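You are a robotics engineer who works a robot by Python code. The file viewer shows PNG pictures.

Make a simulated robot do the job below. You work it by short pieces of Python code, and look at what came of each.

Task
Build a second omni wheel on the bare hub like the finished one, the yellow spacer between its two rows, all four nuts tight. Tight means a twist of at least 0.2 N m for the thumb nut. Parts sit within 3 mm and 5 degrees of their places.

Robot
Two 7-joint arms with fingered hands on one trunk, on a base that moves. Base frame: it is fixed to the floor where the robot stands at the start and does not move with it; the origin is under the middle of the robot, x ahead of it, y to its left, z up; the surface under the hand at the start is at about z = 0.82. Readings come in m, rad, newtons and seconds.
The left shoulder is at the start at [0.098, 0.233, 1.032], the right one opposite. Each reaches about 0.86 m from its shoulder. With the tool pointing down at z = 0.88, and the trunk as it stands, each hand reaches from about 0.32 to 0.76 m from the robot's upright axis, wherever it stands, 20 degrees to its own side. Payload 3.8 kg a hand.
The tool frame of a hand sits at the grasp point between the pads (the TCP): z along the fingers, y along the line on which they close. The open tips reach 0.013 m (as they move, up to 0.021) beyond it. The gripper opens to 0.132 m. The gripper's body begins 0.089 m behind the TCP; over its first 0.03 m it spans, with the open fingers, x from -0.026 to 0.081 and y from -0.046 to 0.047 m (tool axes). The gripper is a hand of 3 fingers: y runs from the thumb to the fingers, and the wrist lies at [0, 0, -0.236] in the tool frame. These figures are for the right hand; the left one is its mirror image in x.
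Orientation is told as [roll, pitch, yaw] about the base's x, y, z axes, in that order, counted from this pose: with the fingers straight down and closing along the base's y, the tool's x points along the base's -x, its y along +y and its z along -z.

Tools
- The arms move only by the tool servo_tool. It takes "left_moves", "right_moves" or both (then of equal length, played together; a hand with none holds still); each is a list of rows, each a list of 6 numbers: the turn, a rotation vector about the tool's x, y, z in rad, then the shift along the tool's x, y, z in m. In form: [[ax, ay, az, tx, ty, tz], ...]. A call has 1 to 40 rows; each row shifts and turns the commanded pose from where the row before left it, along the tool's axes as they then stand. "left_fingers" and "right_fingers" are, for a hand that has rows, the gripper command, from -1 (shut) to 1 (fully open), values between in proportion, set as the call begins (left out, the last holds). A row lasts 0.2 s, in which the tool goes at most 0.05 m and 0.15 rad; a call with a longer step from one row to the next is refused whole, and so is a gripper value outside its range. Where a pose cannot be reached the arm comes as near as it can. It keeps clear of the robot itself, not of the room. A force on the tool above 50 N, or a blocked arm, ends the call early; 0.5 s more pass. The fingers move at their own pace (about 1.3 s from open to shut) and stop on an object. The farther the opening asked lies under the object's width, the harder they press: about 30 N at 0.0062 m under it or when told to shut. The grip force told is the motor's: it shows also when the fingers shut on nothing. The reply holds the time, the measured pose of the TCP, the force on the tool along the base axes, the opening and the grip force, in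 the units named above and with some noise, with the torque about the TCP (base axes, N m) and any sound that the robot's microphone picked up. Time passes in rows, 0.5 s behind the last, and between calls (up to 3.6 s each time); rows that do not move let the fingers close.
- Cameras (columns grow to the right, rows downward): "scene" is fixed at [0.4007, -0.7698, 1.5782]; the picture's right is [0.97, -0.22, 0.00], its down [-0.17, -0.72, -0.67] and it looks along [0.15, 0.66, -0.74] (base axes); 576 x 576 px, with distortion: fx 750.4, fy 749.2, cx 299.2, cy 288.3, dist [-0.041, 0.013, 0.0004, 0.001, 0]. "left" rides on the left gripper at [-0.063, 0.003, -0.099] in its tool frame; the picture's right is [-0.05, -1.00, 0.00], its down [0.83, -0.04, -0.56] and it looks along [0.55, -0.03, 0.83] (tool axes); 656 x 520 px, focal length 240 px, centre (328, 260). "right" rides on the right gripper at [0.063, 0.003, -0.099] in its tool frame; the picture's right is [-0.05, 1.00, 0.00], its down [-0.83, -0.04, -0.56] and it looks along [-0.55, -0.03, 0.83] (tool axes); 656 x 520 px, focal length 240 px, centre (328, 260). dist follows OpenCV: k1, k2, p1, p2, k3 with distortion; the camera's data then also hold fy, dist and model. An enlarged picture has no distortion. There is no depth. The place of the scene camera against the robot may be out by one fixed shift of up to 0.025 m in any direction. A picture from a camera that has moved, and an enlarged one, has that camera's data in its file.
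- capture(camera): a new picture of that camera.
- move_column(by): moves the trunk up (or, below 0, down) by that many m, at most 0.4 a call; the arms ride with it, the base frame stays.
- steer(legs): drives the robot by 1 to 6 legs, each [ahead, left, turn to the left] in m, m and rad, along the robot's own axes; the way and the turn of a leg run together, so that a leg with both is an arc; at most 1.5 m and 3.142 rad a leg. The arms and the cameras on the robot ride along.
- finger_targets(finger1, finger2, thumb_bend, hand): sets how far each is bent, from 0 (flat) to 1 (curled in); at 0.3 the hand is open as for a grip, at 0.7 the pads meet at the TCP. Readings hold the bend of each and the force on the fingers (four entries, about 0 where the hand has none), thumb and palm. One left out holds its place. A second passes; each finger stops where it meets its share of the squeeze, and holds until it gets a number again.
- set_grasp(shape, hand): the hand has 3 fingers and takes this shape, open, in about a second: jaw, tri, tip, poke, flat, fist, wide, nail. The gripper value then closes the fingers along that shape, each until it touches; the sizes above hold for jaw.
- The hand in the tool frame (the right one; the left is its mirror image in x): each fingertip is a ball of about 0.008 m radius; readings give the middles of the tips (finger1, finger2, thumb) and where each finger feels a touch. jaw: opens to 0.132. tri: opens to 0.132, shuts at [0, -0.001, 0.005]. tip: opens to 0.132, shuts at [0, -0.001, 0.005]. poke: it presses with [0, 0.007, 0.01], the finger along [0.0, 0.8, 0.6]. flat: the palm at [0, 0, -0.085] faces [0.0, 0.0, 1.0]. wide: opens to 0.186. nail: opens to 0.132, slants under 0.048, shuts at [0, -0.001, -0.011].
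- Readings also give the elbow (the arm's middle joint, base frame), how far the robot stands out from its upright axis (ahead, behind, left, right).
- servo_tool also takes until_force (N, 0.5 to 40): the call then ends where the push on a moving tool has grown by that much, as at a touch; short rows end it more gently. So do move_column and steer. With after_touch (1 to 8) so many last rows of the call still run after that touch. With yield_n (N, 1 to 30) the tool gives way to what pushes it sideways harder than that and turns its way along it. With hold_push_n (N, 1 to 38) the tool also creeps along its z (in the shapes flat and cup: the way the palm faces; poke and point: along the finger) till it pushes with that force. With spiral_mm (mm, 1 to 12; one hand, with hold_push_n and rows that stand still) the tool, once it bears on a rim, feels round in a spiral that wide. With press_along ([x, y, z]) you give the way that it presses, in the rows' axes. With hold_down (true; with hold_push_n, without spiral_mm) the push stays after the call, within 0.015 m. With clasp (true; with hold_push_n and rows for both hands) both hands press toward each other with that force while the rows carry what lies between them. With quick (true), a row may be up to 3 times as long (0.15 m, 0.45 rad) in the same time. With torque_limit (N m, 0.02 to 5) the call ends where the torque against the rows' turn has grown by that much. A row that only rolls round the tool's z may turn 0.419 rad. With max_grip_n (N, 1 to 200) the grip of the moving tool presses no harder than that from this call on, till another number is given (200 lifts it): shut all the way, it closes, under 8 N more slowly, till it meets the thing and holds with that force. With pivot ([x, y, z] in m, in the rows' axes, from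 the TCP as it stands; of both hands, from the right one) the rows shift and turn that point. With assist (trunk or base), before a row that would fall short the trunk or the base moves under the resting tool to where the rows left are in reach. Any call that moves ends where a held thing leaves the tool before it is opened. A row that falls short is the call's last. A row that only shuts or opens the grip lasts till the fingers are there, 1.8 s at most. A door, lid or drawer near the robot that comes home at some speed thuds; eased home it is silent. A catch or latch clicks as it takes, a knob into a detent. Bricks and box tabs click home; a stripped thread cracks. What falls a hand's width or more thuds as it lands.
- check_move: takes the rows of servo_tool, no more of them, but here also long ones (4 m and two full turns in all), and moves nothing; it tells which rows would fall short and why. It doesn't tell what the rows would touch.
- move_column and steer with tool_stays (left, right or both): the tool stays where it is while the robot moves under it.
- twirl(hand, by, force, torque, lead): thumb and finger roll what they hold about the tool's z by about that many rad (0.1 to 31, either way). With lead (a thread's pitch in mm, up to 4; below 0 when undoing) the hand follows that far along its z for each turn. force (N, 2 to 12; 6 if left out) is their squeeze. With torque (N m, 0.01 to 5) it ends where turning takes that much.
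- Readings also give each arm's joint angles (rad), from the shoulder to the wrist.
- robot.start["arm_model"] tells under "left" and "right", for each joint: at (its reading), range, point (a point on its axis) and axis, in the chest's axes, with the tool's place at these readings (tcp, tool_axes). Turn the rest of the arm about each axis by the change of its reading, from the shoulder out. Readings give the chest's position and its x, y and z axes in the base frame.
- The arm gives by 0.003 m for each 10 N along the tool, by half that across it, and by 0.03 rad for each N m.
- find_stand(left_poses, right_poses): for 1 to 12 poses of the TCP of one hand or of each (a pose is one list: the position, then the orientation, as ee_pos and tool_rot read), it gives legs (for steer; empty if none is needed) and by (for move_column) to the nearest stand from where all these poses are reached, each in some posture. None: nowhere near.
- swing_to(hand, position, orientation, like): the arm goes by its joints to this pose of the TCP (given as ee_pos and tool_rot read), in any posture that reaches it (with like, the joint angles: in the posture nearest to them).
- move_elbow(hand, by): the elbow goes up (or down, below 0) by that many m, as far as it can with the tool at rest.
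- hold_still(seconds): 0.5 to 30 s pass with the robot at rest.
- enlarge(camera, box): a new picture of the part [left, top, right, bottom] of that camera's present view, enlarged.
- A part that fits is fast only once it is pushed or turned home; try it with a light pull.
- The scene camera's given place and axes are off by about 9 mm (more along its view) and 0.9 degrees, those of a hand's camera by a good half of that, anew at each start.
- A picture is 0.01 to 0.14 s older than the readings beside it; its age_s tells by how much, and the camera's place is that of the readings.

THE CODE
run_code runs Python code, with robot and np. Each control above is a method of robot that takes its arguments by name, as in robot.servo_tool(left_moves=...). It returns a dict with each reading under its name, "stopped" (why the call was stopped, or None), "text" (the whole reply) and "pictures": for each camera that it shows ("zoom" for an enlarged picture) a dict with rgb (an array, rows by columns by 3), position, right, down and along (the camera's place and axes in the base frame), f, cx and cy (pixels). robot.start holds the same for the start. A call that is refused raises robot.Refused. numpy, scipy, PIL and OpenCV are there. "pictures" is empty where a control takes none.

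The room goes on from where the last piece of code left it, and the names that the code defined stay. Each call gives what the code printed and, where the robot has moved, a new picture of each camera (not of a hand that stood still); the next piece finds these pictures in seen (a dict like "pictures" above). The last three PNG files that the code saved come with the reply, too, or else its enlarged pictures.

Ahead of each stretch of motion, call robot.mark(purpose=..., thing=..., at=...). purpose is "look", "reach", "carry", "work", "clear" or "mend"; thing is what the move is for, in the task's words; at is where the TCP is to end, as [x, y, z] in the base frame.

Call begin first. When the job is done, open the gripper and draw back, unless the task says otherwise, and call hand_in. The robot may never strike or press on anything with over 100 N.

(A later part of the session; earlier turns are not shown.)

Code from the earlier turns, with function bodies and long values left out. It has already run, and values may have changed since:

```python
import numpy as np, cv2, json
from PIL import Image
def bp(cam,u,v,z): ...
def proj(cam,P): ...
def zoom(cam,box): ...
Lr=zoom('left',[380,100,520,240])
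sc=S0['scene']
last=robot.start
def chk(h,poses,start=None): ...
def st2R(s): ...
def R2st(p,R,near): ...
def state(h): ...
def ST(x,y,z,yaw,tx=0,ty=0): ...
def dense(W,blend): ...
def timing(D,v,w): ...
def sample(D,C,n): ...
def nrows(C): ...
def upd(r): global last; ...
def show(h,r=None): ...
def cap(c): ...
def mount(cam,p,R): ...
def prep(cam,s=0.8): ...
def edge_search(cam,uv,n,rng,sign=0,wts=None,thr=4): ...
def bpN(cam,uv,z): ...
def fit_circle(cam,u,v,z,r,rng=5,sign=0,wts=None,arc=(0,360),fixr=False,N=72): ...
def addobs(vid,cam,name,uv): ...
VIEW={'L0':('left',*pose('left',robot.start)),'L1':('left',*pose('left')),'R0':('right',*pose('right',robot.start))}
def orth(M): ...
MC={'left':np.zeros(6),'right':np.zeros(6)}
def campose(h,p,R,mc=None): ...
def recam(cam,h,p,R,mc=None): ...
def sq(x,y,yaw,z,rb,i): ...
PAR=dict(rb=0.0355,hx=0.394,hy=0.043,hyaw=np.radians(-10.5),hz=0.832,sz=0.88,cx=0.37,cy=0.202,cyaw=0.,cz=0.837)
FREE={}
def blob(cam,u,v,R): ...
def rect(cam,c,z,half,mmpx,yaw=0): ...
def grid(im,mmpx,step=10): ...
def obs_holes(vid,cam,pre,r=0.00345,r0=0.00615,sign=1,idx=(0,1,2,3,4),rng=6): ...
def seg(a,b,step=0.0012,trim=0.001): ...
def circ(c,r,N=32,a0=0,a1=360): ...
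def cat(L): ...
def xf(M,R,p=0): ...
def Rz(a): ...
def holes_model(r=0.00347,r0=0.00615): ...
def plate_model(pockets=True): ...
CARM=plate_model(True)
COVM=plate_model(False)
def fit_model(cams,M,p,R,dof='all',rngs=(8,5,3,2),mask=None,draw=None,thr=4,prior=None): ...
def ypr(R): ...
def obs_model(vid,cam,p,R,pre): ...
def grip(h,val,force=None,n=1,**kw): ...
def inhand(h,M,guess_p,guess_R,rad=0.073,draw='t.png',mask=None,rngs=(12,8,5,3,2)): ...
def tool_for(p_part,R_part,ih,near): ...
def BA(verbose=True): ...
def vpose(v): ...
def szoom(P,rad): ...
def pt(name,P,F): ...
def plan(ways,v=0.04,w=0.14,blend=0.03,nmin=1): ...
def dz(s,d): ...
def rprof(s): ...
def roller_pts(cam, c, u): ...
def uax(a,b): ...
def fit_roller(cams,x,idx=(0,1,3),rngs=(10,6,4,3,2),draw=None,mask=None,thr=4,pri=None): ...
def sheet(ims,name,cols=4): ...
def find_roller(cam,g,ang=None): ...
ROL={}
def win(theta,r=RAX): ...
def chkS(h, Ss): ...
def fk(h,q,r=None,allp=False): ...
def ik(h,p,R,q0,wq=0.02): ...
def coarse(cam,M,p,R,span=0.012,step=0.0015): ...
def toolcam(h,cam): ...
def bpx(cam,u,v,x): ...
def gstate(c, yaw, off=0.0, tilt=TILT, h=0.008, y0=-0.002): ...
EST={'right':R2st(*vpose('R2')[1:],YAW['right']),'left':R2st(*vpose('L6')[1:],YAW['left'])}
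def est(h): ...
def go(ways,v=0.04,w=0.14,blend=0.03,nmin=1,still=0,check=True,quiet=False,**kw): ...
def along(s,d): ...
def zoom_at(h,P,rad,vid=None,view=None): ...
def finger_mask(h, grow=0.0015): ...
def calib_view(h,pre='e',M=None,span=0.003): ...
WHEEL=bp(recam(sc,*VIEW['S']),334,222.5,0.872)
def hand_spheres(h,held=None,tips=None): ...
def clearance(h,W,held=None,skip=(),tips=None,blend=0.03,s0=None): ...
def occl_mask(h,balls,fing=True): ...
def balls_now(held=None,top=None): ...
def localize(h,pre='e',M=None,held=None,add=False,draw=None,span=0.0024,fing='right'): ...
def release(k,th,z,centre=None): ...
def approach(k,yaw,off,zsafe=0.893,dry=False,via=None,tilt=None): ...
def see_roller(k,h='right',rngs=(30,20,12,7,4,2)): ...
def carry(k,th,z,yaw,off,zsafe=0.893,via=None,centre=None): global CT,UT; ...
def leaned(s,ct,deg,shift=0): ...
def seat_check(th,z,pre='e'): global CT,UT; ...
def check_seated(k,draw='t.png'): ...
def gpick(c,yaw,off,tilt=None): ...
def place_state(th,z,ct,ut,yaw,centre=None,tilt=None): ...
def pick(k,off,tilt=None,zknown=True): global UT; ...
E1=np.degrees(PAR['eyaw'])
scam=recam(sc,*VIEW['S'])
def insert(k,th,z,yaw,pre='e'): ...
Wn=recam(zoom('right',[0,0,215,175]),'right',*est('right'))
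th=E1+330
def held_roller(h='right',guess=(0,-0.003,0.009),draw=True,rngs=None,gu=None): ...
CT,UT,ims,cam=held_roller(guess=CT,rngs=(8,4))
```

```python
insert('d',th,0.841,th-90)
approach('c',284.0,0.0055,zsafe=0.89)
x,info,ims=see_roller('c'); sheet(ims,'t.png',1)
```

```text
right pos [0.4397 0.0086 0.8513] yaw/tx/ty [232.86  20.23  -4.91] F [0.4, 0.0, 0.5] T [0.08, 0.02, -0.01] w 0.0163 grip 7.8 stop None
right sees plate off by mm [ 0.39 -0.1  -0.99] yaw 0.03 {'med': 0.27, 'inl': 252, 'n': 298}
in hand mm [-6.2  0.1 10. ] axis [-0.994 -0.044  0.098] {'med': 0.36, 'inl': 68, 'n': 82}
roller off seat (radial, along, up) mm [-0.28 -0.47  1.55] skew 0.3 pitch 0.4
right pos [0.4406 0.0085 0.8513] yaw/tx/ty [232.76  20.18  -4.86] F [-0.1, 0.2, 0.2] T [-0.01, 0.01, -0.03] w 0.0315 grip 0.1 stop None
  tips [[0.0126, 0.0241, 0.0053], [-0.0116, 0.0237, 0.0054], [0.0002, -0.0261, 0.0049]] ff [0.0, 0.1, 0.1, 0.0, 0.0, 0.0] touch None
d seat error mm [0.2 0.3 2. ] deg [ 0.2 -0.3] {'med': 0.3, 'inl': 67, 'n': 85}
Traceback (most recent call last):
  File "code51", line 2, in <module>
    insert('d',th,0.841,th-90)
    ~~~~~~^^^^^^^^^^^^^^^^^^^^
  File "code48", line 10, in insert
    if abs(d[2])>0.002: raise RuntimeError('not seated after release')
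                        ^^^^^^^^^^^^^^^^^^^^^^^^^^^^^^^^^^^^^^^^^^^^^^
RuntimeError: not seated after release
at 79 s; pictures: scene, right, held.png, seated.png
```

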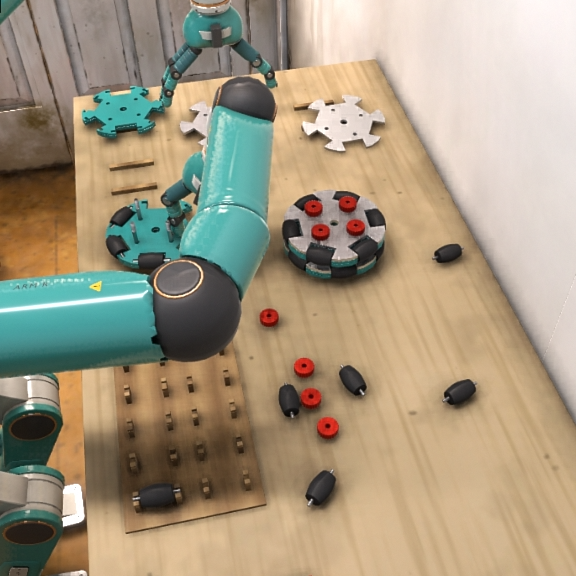

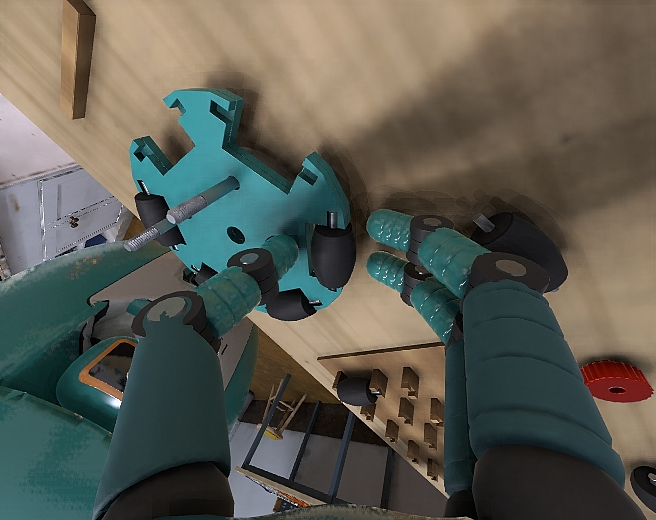

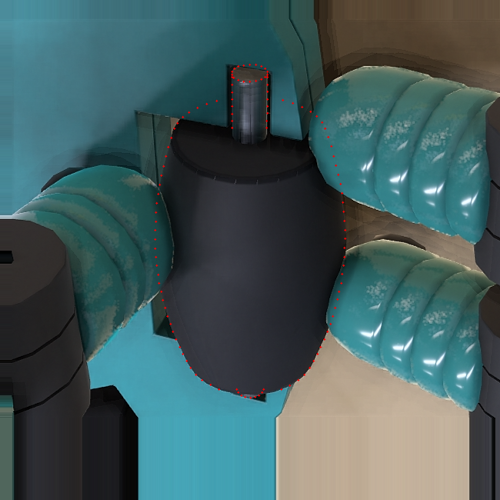

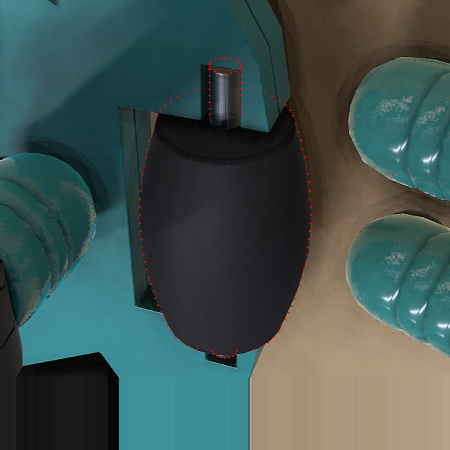

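```python
def insert(k,th,z,yaw,pre='e'):
    Pl=place_state(th,z+0.0002,CT,UT,yaw,[PAR[pre+'x'],PAR[pre+'y']])
    r=go({'right':[dz(Pl,0.009),Pl]},v=0.005,w=0.03,blend=0.003,until_force=4)
    e,ims=seat_check(th,z,pre)
    if abs(e[0])>1.0 or abs(e[1])>1.2 or e[2]>3.6: sheet(ims,'t.png',1); raise RuntimeError('not seated')
    robot.mark(purpose='clear',thing='roller',at=list(EST['right'][:3]))
    release(k,th,z,[PAR[pre+'x'],PAR[pre+'y']])
    d,ims2=check_seated(k); Image.fromarray(ims2[0]).save('seated.png')
    if abs(d[2])>0.003: raise RuntimeError('not seated after release')
approach('c',284.0,0.0055,zsafe=0.89)
x,info,ims=see_roller('c'); sheet(ims,'t.png',1)
```

```text
clearance {'table': 2.8, 'wheel': -12.8, 'plate': 3.8, 'stud': 2.9, 'rc': 4.3, 'rd': 3.9}
Traceback (most recent call last):
  File "code52", line 11, in <module>
    approach('c',284.0,0.0055,zsafe=0.89)
    ~~~~~~~~^^^^^^^^^^^^^^^^^^^^^^^^^^^^^
  File "code40", line 11, in approach
    if min([v for n,v in cl.items() if n!='plate' and n[1:] not in PLACED and n[1:]!=k]+[9])<0.5: raise RuntimeError('clearance')
                                                                                                  ^^^^^^^^^^^^^^^^^^^^^^^^^^^^^^^
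RuntimeError: clearance
at 79 s; pictures: none, as the robot has not moved
```

```python
for t in (0,-5,-8,-10,-13):
    print(t,end=' '); approach('c',284.0,0.0055,zsafe=0.895,dry=True,tilt=t)
```

```text
0 clearance {'table': 6.0, 'wheel': -7.0, 'plate': 3.8, 'stud': 2.9, 'rc': 4.4, 'rd': 3.9}
-5 clearance {'table': 5.6, 'wheel': -1.8, 'plate': 3.8, 'stud': 2.9, 'rc': 4.4, 'rd': 3.9}
-8 clearance {'table': 4.3, 'wheel': 1.7, 'plate': 3.8, 'stud': 2.9, 'rc': 4.5, 'rd': 3.9}
-10 clearance {'table': 3.5, 'wheel': 3.6, 'plate': 3.8, 'stud': 2.9, 'rc': 4.5, 'rd': 3.9}
-13 clearance {'table': 2.2, 'wheel': 6.4, 'plate': 3.8, 'stud': 2.9, 'rc': 4.5, 'rd': 3.9}
at 79 s; pictures: none, as the robot has not moved
```

```python
approach('c',284.0,0.0055,zsafe=0.895,tilt=-12)
x,info,ims=see_roller('c'); sheet(ims,'t.png',1)
cW=zoom_at('right',[*WHEEL[:2],0.872],0.075)
```

```text
clearance {'table': 2.6, 'wheel': 5.5, 'plate': 3.8, 'stud': 2.9, 'rc': 4.5, 'rd': 3.9}
right pos [ 0.4994 -0.0458  0.8685] yaw/tx/ty [283.45 -12.16   6.  ] F [0.3, -0.5, -0.7] T [-0.02, 0.02, 0.02] w 0.0311 grip 0.0 stop None
c seen [ 0.5015 -0.0365  0.8323] [103.9  -0.1] diff mm [-0.2 -0.1  0.3] {'med': 0.4, 'inl': 106, 'n': 126}
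at 82 s; pictures: scene, right, t.png
```

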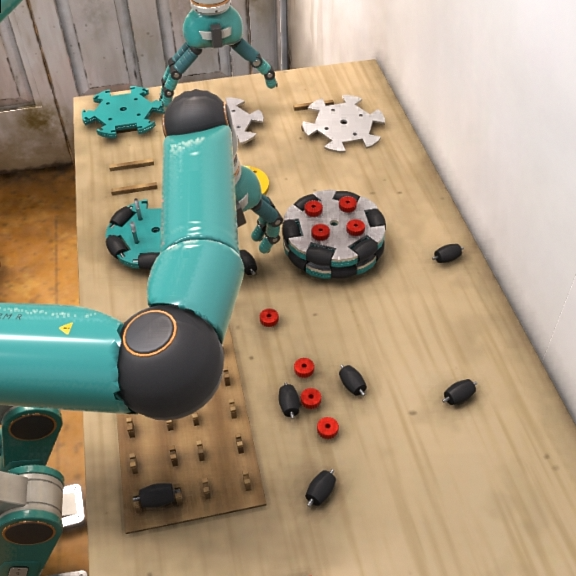

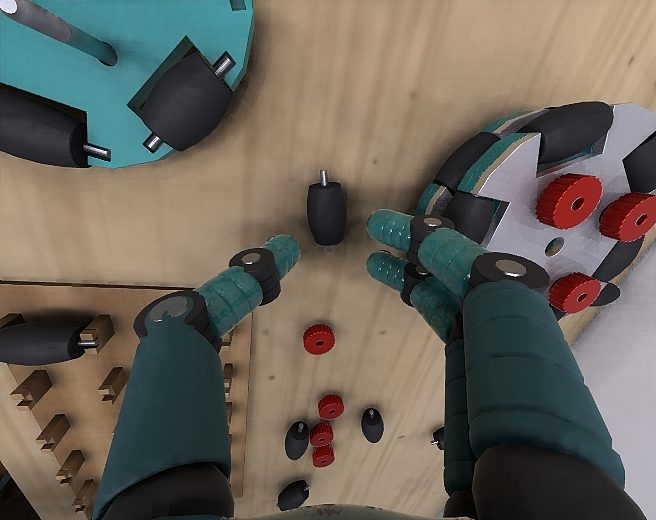

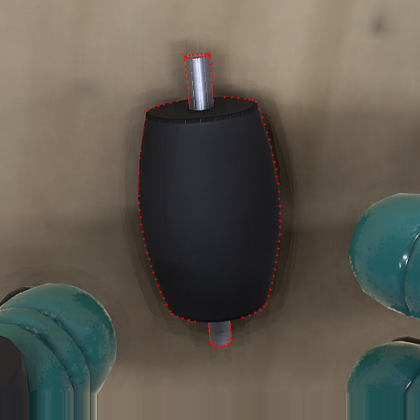

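```python
best=None
for y0 in range(0,60,3):
    p,R,info=fit_model(cW,COVM,[*WHEEL[:2],0.872],Rz(np.radians(y0)),dof='xyyaw',rngs=(10,6,3))
    if best is None or info['inl']>best[2]['inl']: best=(p,R,info)
p,R,info=fit_model(cW,COVM,best[0],best[1],dof='xyzyaw',rngs=(5,3,2)); print('finished top',p,ypr(R),info); WHEEL=p.copy()
pick('c',0.0055,tilt=-12)
th=E1+30
carry('c',th,0.841,th+270,0.0055,zsafe=0.885)
CT,UT,ims,cam=held_roller(guess=CT,rngs=(8,4))
assert localize('right',held=CT,add=True,draw='u.png') is not None
insert('c',th,0.841,th+270)
```

```text
finished top [ 0.6275 -0.031   0.8725] [ 0.    0.   27.01] {'med': 0.31, 'inl': 181, 'n': 272}
c seen [ 0.5015 -0.0365  0.8323] [104.  -0.] diff mm [-0.2 -0.1  0.3] {'med': 0.42, 'inl': 103, 'n': 126}
right pos [ 0.5029 -0.041   0.8401] yaw/tx/ty [283.33 -12.16   6.  ] F [0.6, -0.9, -0.4] T [0.05, 0.01, 0.0] w 0.018 grip 8.0 stop None
  tips [[0.0123, 0.0168, 0.0045], [-0.0118, 0.0147, 0.005], [-0.0005, -0.0172, 0.004]] ff [3.0, 3.6, 0.0, 0.0, 6.4, 0.0] touch [[0.0107, 0.011, 0.0058], [-0.0101, 0.0084, 0.0061], [0.0001, -0.011, 0.0059]]
in hand mm [4.4 0.1 9.2] axis [-0.993  0.03  -0.117] {'med': 0.27, 'inl': 81, 'n': 95}
clearance {'table': 4.9, 'wheel': 6.6, 'plate': -0.6, 'stud': 4.0}
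right pos [0.4578 0.0601 0.8701] yaw/tx/ty [286.08  19.81   5.96] F [-0.2, 0.5, -0.3] T [0.02, 0.01, 0.01] w 0.0181 grip 8.4 stop None
in hand mm [4.4 0.2 9.2] axis [-0.993  0.032 -0.114] {'med': 0.45, 'inl': 72, 'n': 97}
right sees plate off by mm [-0.46  0.72 -0.53] yaw 0.12 {'med': 0.26, 'inl': 244, 'n': 288}
right pos [0.4491 0.0606 0.851 ] yaw/tx/ty [285.87  20.16   5.62] F [0.7, 0.2, 0.6] T [-0.01, 0.0, 0.01] w 0.0184 grip 8.3 stop stopped in row 8 (right hand): the force on the tool changed by as much as was asked; the commanded pose now lies on the row's line, as far along as the tool got
right sees plate off by mm [ 0.54 -0.28 -0.07] yaw 0.12 {'med': 0.23, 'inl': 239, 'n': 282}
in hand mm [4.4 0.1 9.2] axis [-0.99   0.031 -0.136] {'med': 0.45, 'inl': 63, 'n': 93}
roller off seat (radial, along, up) mm [-0.18  0.47  1.86] skew 0.2 pitch 1.2
right pos [0.449  0.0606 0.8509] yaw/tx/ty [285.86  20.05   5.61] F [-0.1, -0.1, -0.5] T [0.01, 0.01, 0.0] w 0.0316 grip 0.2 stop None
  tips [[0.0118, 0.0239, 0.0044], [-0.0123, 0.0241, 0.0054], [0.0002, -0.025, 0.0043]] ff [0.1, 0.1, 0.1, 0.0, 0.0, 0.0] touch None
c seat error mm [-0.4  0.5  0.8] deg [ 1.7 -8.9] {'med': 0.67, 'inl': 28, 'n': 46}
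at 90 s; pictures: scene, right, u.png, held.png, seated.png
```

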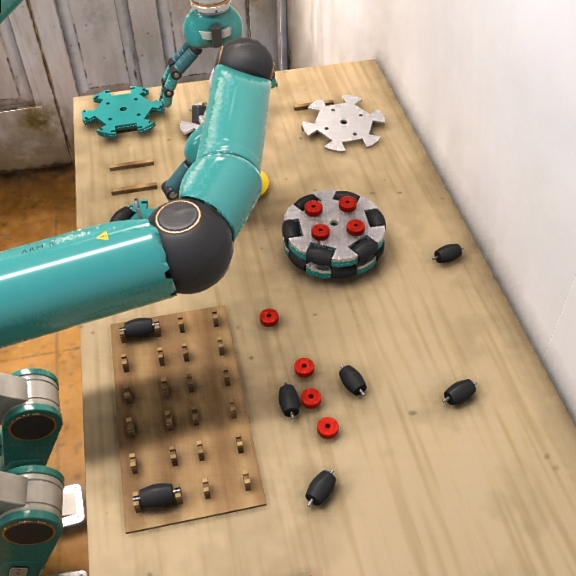

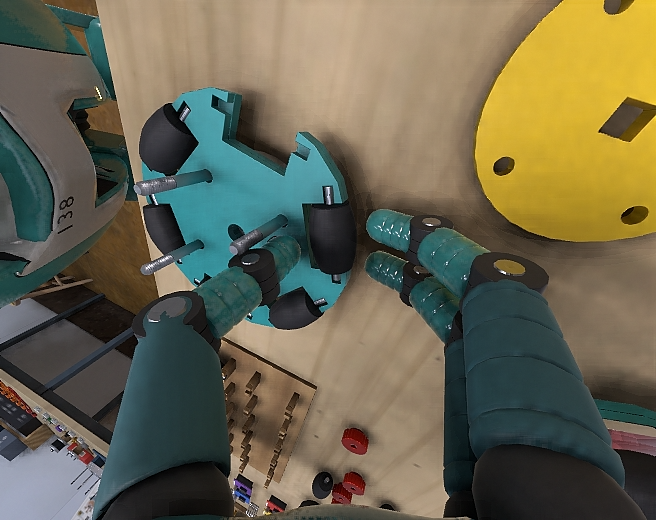

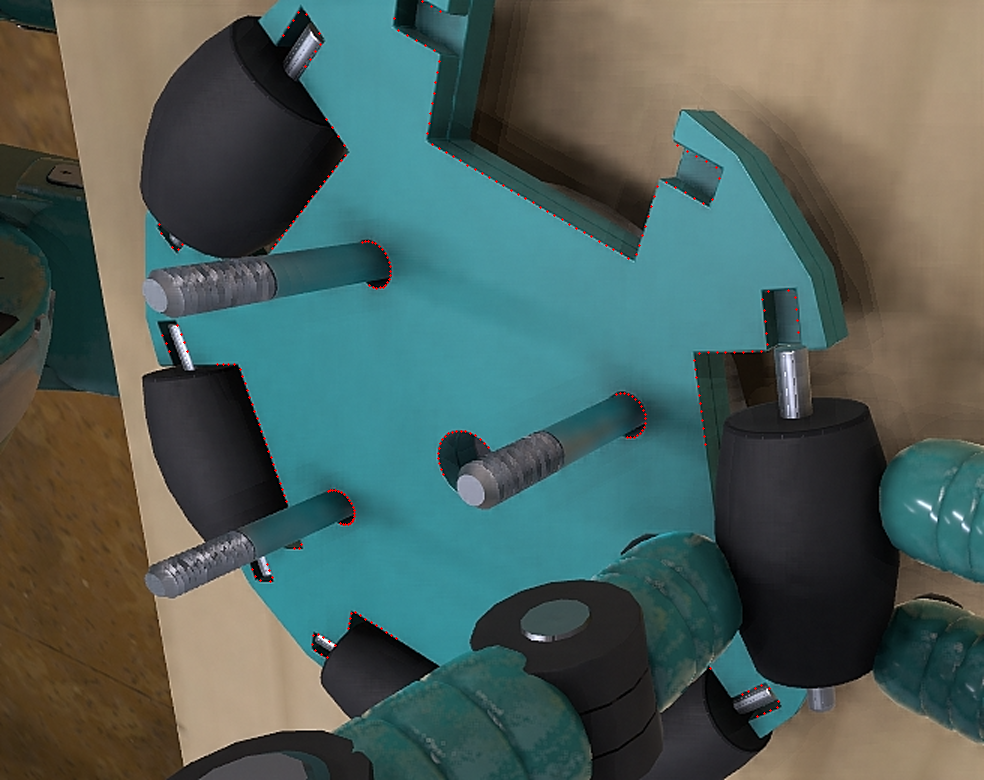

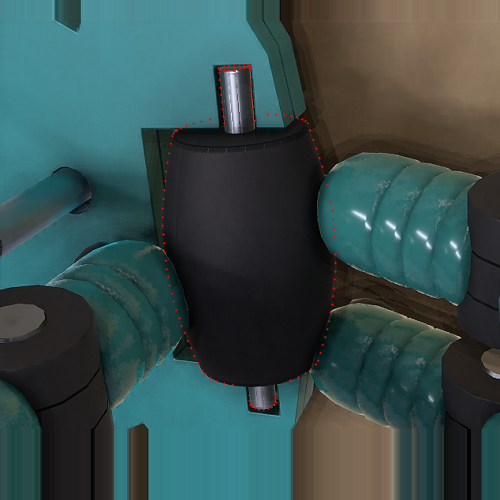

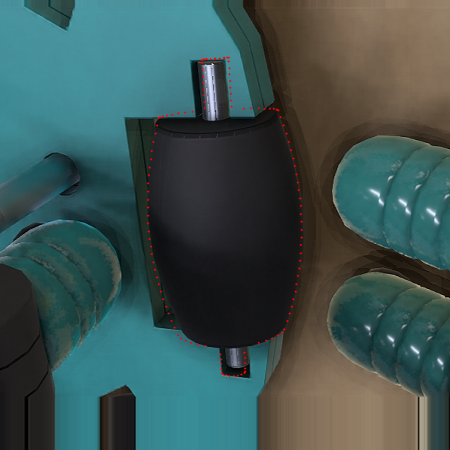

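```python
cS=szoom(ROL['l'][:3],0.03); cLr=recam(Lr,*vpose('L0')); ims=[]
best=None
for z in (0.836,0.838,0.84,0.842,0.844):
    g=bp(scam,*proj(scam,[ROL['k'][:3]])[0],z)
    x,info=fit_roller(cLr,[*g,ROL['k'][3],0],idx=(0,1,3),rngs=(12,7,4,2)); print(z,(x[:3]-g)*1e3,info)
G=gpick(ROL['k'][:3],359.3,0)
print(chkS('right',[along(EST['right'],-0.06),dz(G,0.06),G]))
print(last['right_joint angles'],[l for l in last['text'].split('\n') if 'allow a turn' in l])
```

```text
0.836 [-0.363  1.282  0.   ] {'med': 0.6, 'inl': 38, 'n': 58}
0.838 [-0.3803 -3.2344  0.    ] {'med': 0.5, 'inl': 94, 'n': 130}
0.84 [ 0.1693 -0.1477  0.    ] {'med': 0.3, 'inl': 99, 'n': 130}
0.842 [0.4503 2.8934 0.    ] {'med': 0.79, 'inl': 75, 'n': 131}
0.844 [0.1849 1.5956 0.    ] {'med': 0.82, 'inl': 31, 'n': 56}
every row is in reach
[2.142, 0.501, -1.269, 1.319, -1.175, 1.735, -2.091] ["right joints allow a turn about the tool's z of: [5.76, -0.873]"]
at 90 s; pictures: scene, 285_zoom.png
```

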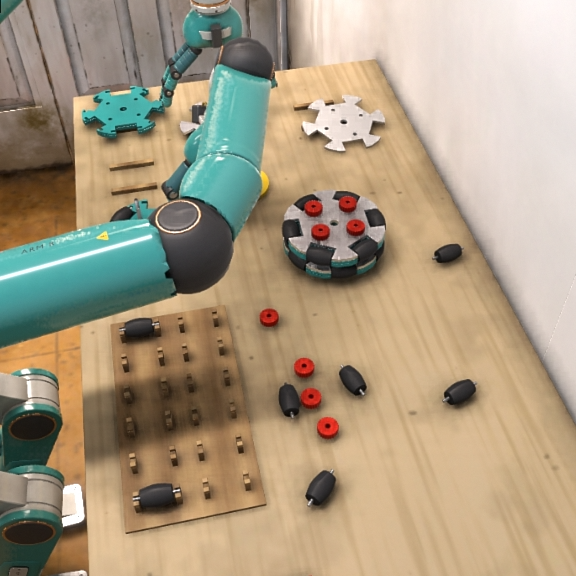

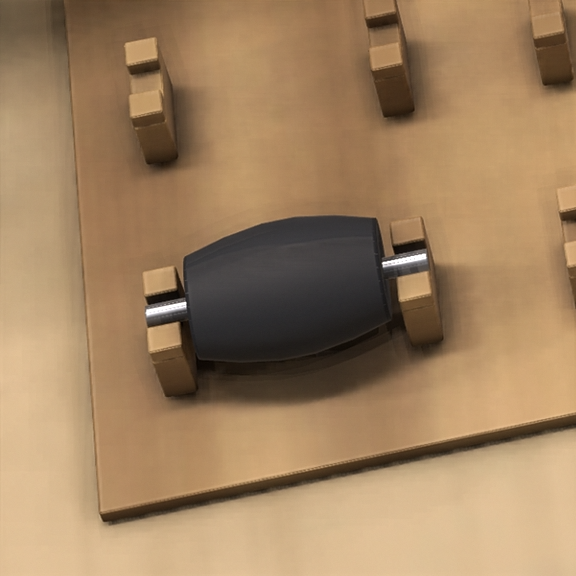

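```python
for k in 'kl': ROL[k][:3]=bp(scam,*proj(scam,[ROL[k][:3]])[0],0.840)
approach('k',359.3,0,zsafe=0.905)
pick('k',0)
th=E1+90
carry('k',th,0.841,th+270,0,zsafe=0.912)
CT,UT,ims,cam=held_roller(guess=CT,rngs=(8,4))
assert localize('right',held=CT,add=True,draw='u.png') is not None
print(last['right_joint angles'])
```

```text
clearance {'table': 8.6, 'plate': 3.7, 'stud': 2.0, 'rk': 3.5, 'rc': 4.0}
right pos [ 0.3474 -0.1164  0.877 ] yaw/tx/ty [359.31   9.91  -0.06] F [-0.2, -0.8, 0.7] T [0.0, 0.03, 0.0] w 0.032 grip 0.0 stop None
k seen [ 0.3492 -0.1261  0.8404] [179.2  -0.7] diff mm [ 1.1 -0.3  0.4] {'med': 0.5, 'inl': 88, 'n': 113}
right pos [ 0.3502 -0.1232  0.8504] yaw/tx/ty [359.25   9.91  -0.06] F [0.0, 1.7, 0.3] T [-0.05, 0.01, 0.03] w 0.0144 grip 7.9 stop None
  tips [[0.0116, 0.016, 0.0059], [-0.0122, 0.0151, 0.0061], [0.0001, -0.0179, 0.0038]] ff [3.8, 3.9, 0.1, 0.0, 7.7, 0.0] touch [[0.0107, 0.0098, 0.0069], [-0.0094, 0.0094, 0.0072], [-0.0006, -0.011, 0.0052]]
in hand mm [ 0.9 -0.   9.6] axis [-1.     0.006 -0.01 ] {'med': 0.33, 'inl': 71, 'n': 88}
clearance {'table': 11.0, 'plate': 0.6}
right pos [0.4013 0.1131 0.8677] yaw/tx/ty [348.78  20.11   0.41] F [1.4, 0.5, 0.6] T [0.01, 0.01, -0.03] w 0.0149 grip 7.0 stop None
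in hand mm [ 0.7 -0.   9.8] axis [-1.     0.002 -0.03 ] {'med': 0.29, 'inl': 89, 'n': 95}
right sees plate off by mm [ 1.2   0.64 -0.53] yaw 0.0 {'med': 0.19, 'inl': 264, 'n': 296}
[2.395, 0.201, -1.436, 1.265, -1.234, 1.841, -2.948]
at 99 s; pictures: scene, right, held.png, u.png
```

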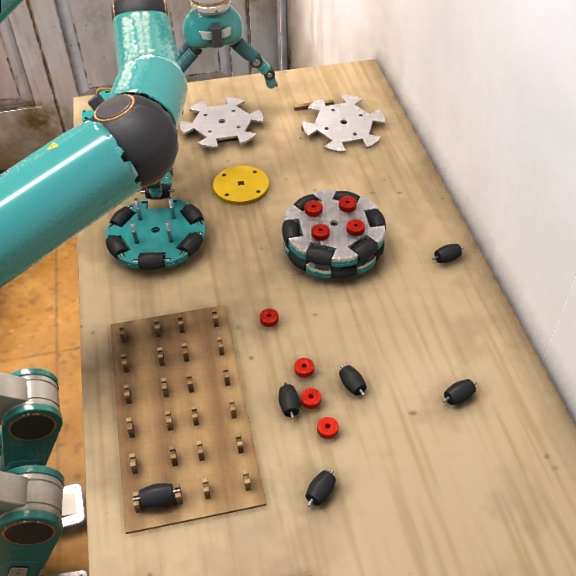

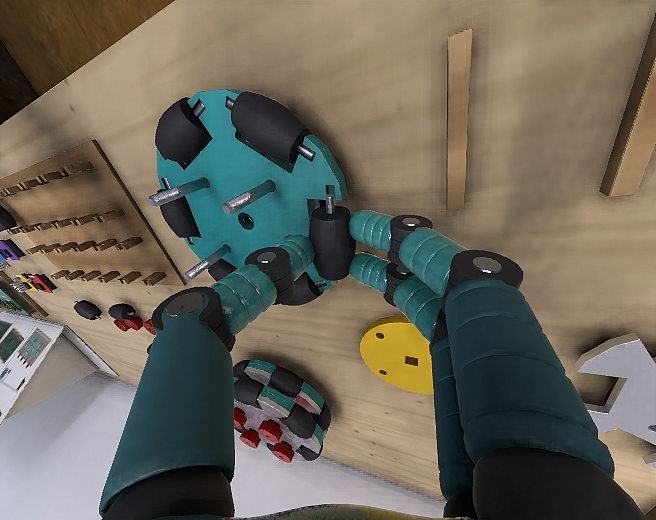

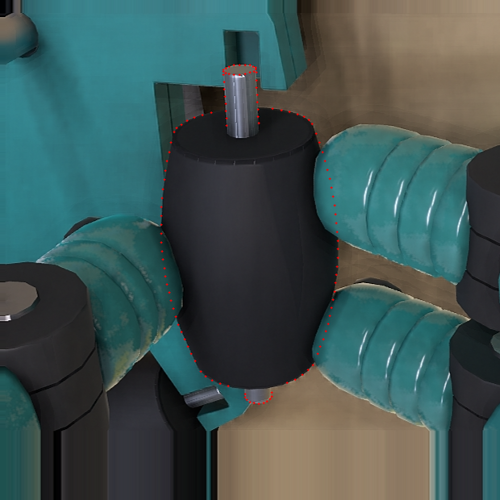

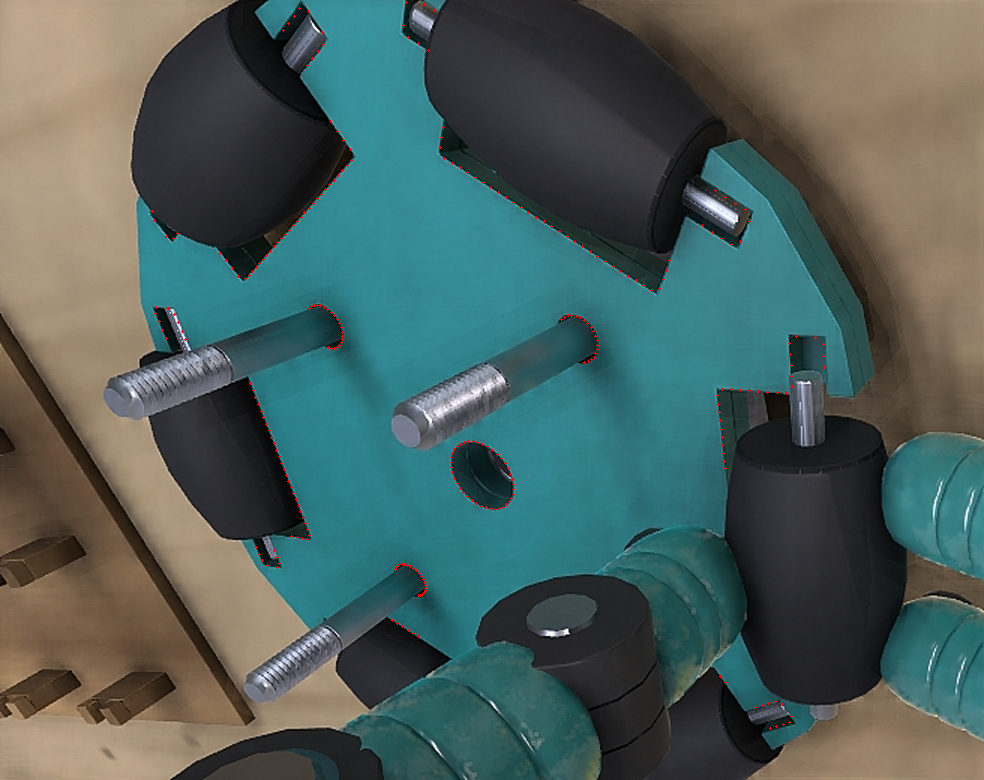

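```python
insert('k',th,0.841,th+270)
s=BA(False); print({h:(MC[h]*1e3).round(2) for h in MC}); print({k:round(float(v),4) for k,v in PAR.items()})
scam=recam(sc,*VIEW['S'])
# left hand: where is the cover in its own camera
cL=zoom_at('left',pt('v0',PAR,FREE),0.075); pv,Rv,info=fit_model(cL,COVM,pt('v0',PAR,FREE),Rz(PAR['vyaw']),rngs=(10,6,3,2)); print(pv,ypr(Rv),info)
approach('g',286.8,-0.0055,zsafe=0.912,dry=True)
```

```text
right pos [0.4002 0.1085 0.8508] yaw/tx/ty [348.61  20.33   1.7 ] F [-0.4, -1.1, 3.2] T [-0.03, -0.03, 0.0] w 0.0162 grip 8.3 stop None
right sees plate off by mm [ 0.13  0.13 -0.53] yaw -0.11 {'med': 0.26, 'inl': 259, 'n': 292}
in hand mm [ 0.2 -0.  10.4] axis [-1.     0.009 -0.03 ] {'med': 0.39, 'inl': 58, 'n': 83}
roller off seat (radial, along, up) mm [0.18 0.02 0.35] skew 0.5 pitch -0.2
right pos [0.4001 0.1086 0.8507] yaw/tx/ty [348.46  20.28   1.81] F [-0.3, -0.2, -0.9] T [-0.02, 0.01, 0.02] w 0.0311 grip 0.0 stop None
  tips [[0.0119, 0.0241, 0.0053], [-0.0122, 0.0244, 0.0056], [0.0004, -0.0251, 0.0045]] ff [0.0, 0.0, 0.0, 0.1, 0.0, 0.1] touch None
k seat error mm [-0.7  0.3  1. ] deg [ 0.2 -0.7] {'med': 0.36, 'inl': 55, 'n': 77}
{'left': array([ 7.26,  0.22, 10.74, -4.33,  3.95,  3.76]), 'right': array([-0.94, -1.21,  1.39,  6.08,  2.65,  8.14]), 'scene': array([ 7.6 , 14.11, -7.23, -0.3 ,  3.73, -7.45])}
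{'rb': 0.034, 'hx': 0.3874, 'hy': 0.0456, 'hyaw': -0.1949, 'hz': 0.8339, 'sz': 0.8811, 'cx': 0.3652, 'cy': 0.1973, 'cyaw': -0.015, 'cz': 0.8379, 'px': 0.5263, 'py': 0.1363, 'pyaw': -0.0792, 'pz': 0.8282, 'vx': 0.5233, 'vy': 0.298, 'vz': 0.8331, 'vyaw': 0.0101, 'ex': 0.3877, 'ey': 0.045, 'ez': 0.8441, 'eyaw': -0.1924}
[0.5227 0.2985 0.8329] [-0.07 -0.13  0.75] {'med': 0.19, 'inl': 494, 'n': 516}
clearance {'table': 2.9, 'plate': 3.6, 'stud': 11.9, 'rg': 3.4, 'rk': 4.9}
at 102 s; pictures: scene, right, held.png, seated.png
```

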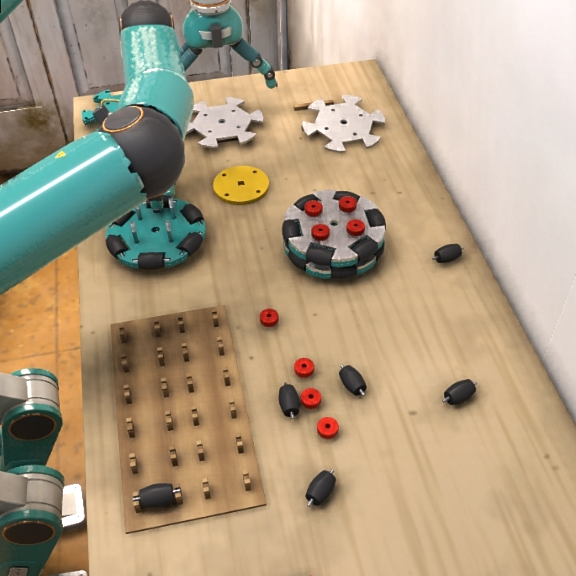

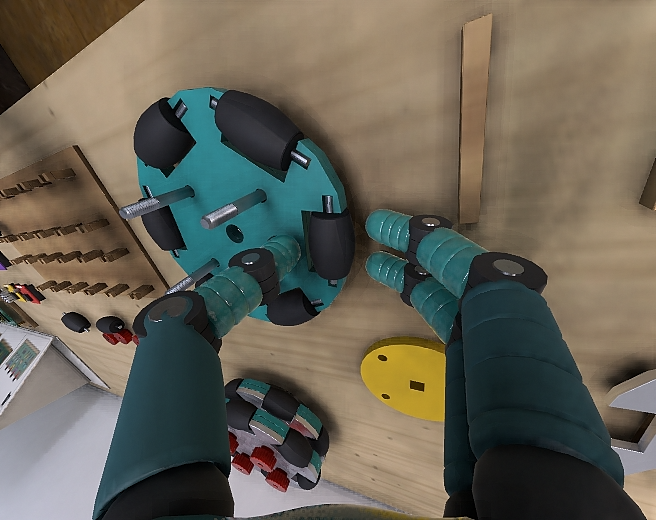

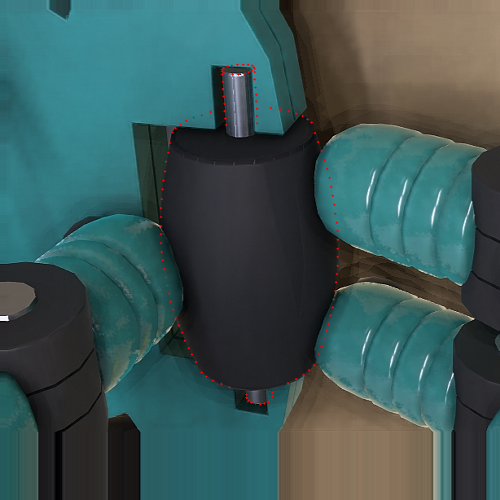

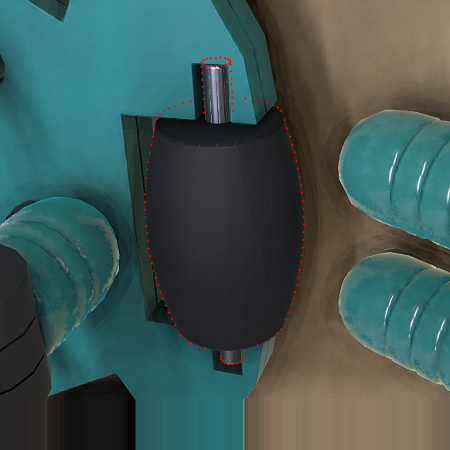

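```python
def gpick(c,yaw,off,tilt=None):
    lean=-np.sign(off)*6 if abs(off)>0.005 else 0
    t=(7 if lean else 10) if tilt is None else tilt
    ct=np.array([off,-0.002,0.0092]); s=gstate(c,yaw,off,tilt=t,h=ct[2],y0=ct[1])
    return leaned(s,ct,lean) if lean else s
def approach_way(k,yaw,off,zsafe,tilt=None):
    G=gpick(ROL[k][:3],yaw,off,tilt); pre=along(G,-0.03)
    s0=EST['right']; up=along(s0,-(zsafe-s0[2])/np.cos(s0[4])) if s0[2]<zsafe else s0.copy()
    over=along(G,-(max(zsafe-0.005,pre[2]+0.008)-G[2])/np.cos(G[4]))
    return [up,over,pre],G
W,G=approach_way('g',286.8,-0.0035,0.912); print(clearance('right',W+[G],blend=0.025))
yv=ypr(Rv)[2]
GL=ST(pv[0]+0.0003,pv[1],pv[2]+0.002,90+yv)
robot.mark(purpose='reach',thing='first silver cover plate, next roller',at=list(GL[:3]))
r=go({'right':W,'left':[dz(GL,0.02),GL]},blend=0.025,left_fingers=0.66)
cL=zoom_at('left',pv,0.075); pv2,Rv2,info=fit_model(cL,COVM,pv,Rv,rngs=(12,8,5,3,2),mask=finger_mask('left'))
p,R=est('left'); print('cover in tool frame mm',R.T@(pv2-p)*1e3,ypr(Rv2),info,r['left_fingertips'])
```

```text
{'table': 3.0, 'plate': 3.6, 'stud': 11.9, 'rg': 3.6, 'rk': 4.9}
right pos [ 0.5965 -0.2544  0.8679] yaw/tx/ty [286.6   10.03   0.  ] F [-0.4, -0.8, 0.4] T [0.0, 0.02, 0.01] w 0.0313 grip 0.0 stop None
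left pos [0.5231 0.296  0.8327] yaw/tx/ty [90.58 -0.17 -0.11] F [0.0, 0.4, -0.6] T [0.02, 0.0, 0.0] w 0.1551 grip 0.1 stop None
cover in tool frame mm [-0.4796  0.7986  1.2266] [0.05 0.01 0.67] {'med': 0.21, 'inl': 477, 'n': 509} [[-0.0122, 0.0846, -0.0017], [0.011, 0.0852, -0.0014], [0.0001, -0.0857, -0.0018]]
at 106 s; pictures: scene, right, left, 310_zoom.png
```

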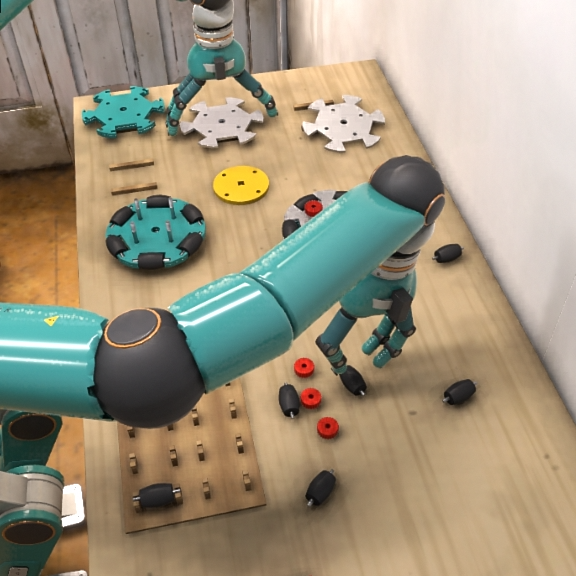

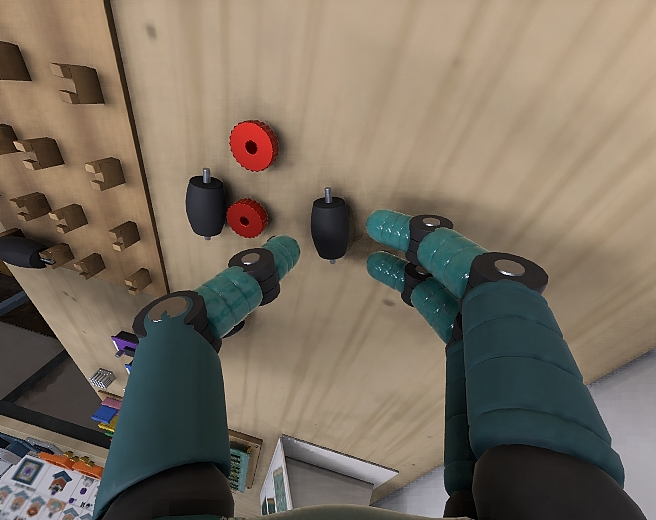

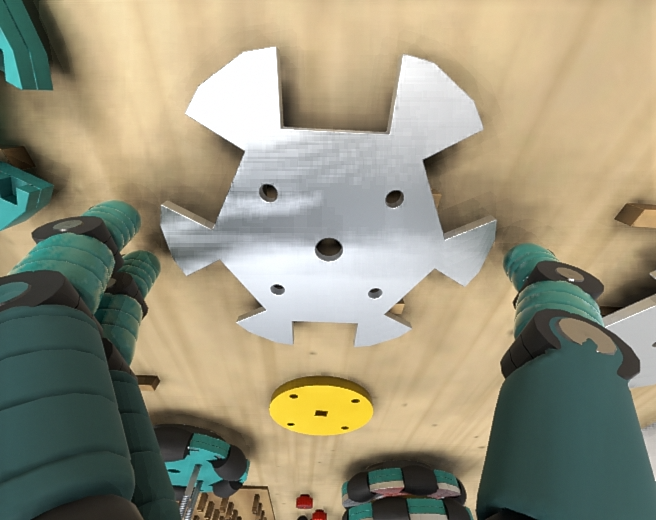

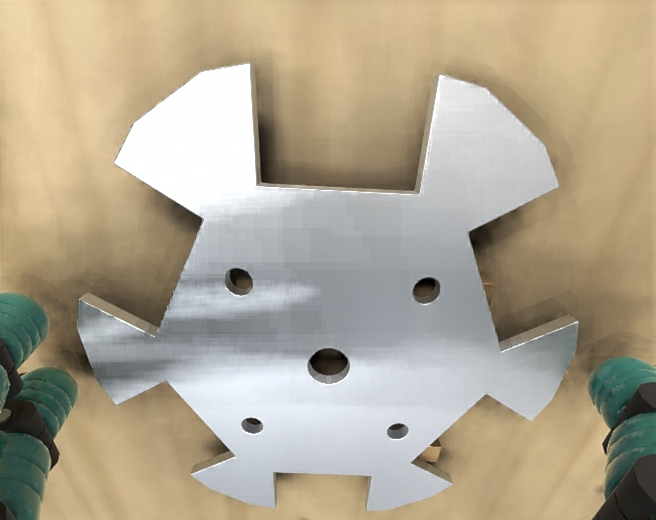

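```python
def scene_plate(pre,M,top,draw=None,dof='xyyaw',g=None,Rg=None,rngs=(6,4,3,2)):
    g=pt(pre+'0',PAR,FREE) if g is None else g; Rg=Rz(PAR[pre+'yaw']) if Rg is None else Rg
    cam=szoom(g,0.075); mk=occl_mask('right',balls_now(None,top),fing=False); P=xf(M,Rg,g)[0]; ok=mk(cam,None,P)
    p,R,info=fit_model(cam,(M[0][ok],M[1][ok]),g,Rg,dof=dof,rngs=rngs,draw=draw); print('scene: off mm',((p-g)*1e3).round(2),ypr(R),info); return p,R
scene_plate('e',CARM,0.844,draw='u.png'); print(np.degrees(PAR['eyaw']))
EST['left']=R2st(p+(pt('v0',PAR,FREE)-pv2),R,EST['left'][3])
r=grip('left',-1,20,n=2)
IH=None
def inhand(h,M,ih,rad=0.073,draw='t.png',rngs=(12,8,5,3,2)):
    p0,R0_=est(h); gp=p0+R0_@ih[0]; cam=zoom_at(h,gp,rad)
    p,R,info=fit_model(cam,M,gp,R0_@ih[1],draw=draw,mask=finger_mask(h),rngs=rngs)
    print('part',p,ypr(R),info,'in tool mm',R0_.T@(p-p0)*1e3)
    assert info['med']<0.7
    return R0_.T@(p-p0),R0_.T@R,cam
IH=inhand('left',COVM,(R.T@(pv2-p),R.T@Rv2),draw=None)
HUB=np.array([PAR['hx'],PAR['hy']]); HYAW=PAR['hyaw']
tgt=tool_for(np.array([*HUB,0.8945]),Rz(HYAW),IH,EST['left'][3]); print(tgt)
robot.mark(purpose='carry',thing='first silver cover plate',at=list(tgt[:3]))
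up=EST['left'].copy(); up[2]=0.91; mid=tgt.copy(); mid[2]=0.91
r=go({'left':[up,mid,tgt]},v=0.03,blend=0.025); print(r['left_fingertips'],r.get('left_touch'))
IH=inhand('left',COVM,IH)
```

```text
scene: off mm [-0.14  0.46  0.  ] [  0.     0.   -11.18] {'med': 0.32, 'inl': 350, 'n': 408}
-11.023813388180042
left pos [0.525  0.2969 0.8348] yaw/tx/ty [90.58 -0.11  0.  ] F [0.5, 0.8, 3.4] T [-0.04, -0.02, -0.01] w 0.1328 grip 20.2 stop None
  tips [[-0.012, 0.0753, 0.0041], [0.012, 0.0746, 0.0054], [-0.0001, -0.0761, 0.0032]] ff [8.6, 9.2, 0.0, 0.1, 17.8, 0.1] touch [[-0.0102, 0.0701, 0.0021], [0.0097, 0.0693, 0.0022], [0.0005, -0.0701, 0.002]]
part [0.5239 0.2982 0.8318] [0.1  0.05 0.62] {'med': 0.22, 'inl': 475, 'n': 511} in tool mm [-0.6471  0.2169  2.4995]
[ 0.3874  0.0449  0.897   1.3761 -0.0012  0.0003]
left pos [0.3864 0.0453 0.8971] yaw/tx/ty [78.95 -0.06 -0.06] F [-0.1, 0.4, -1.9] T [0.01, -0.03, -0.02] w 0.1325 grip 20.1 stop None
[[-0.0119, 0.0753, 0.0051], [0.012, 0.0746, 0.0054], [0.0, -0.0757, 0.0047]] [[-0.0098, 0.0699, 0.0035], [0.0104, 0.0696, 0.003], [-0.0001, -0.0694, 0.0039]]
part [0.3864 0.0458 0.8931] [ -0.22   0.4  -11.1 ] {'med': 0.27, 'inl': 467, 'n': 510} in tool mm [-0.5981  0.7178  3.8967]
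at 111 s; pictures: scene, left, u.png, t.png
```

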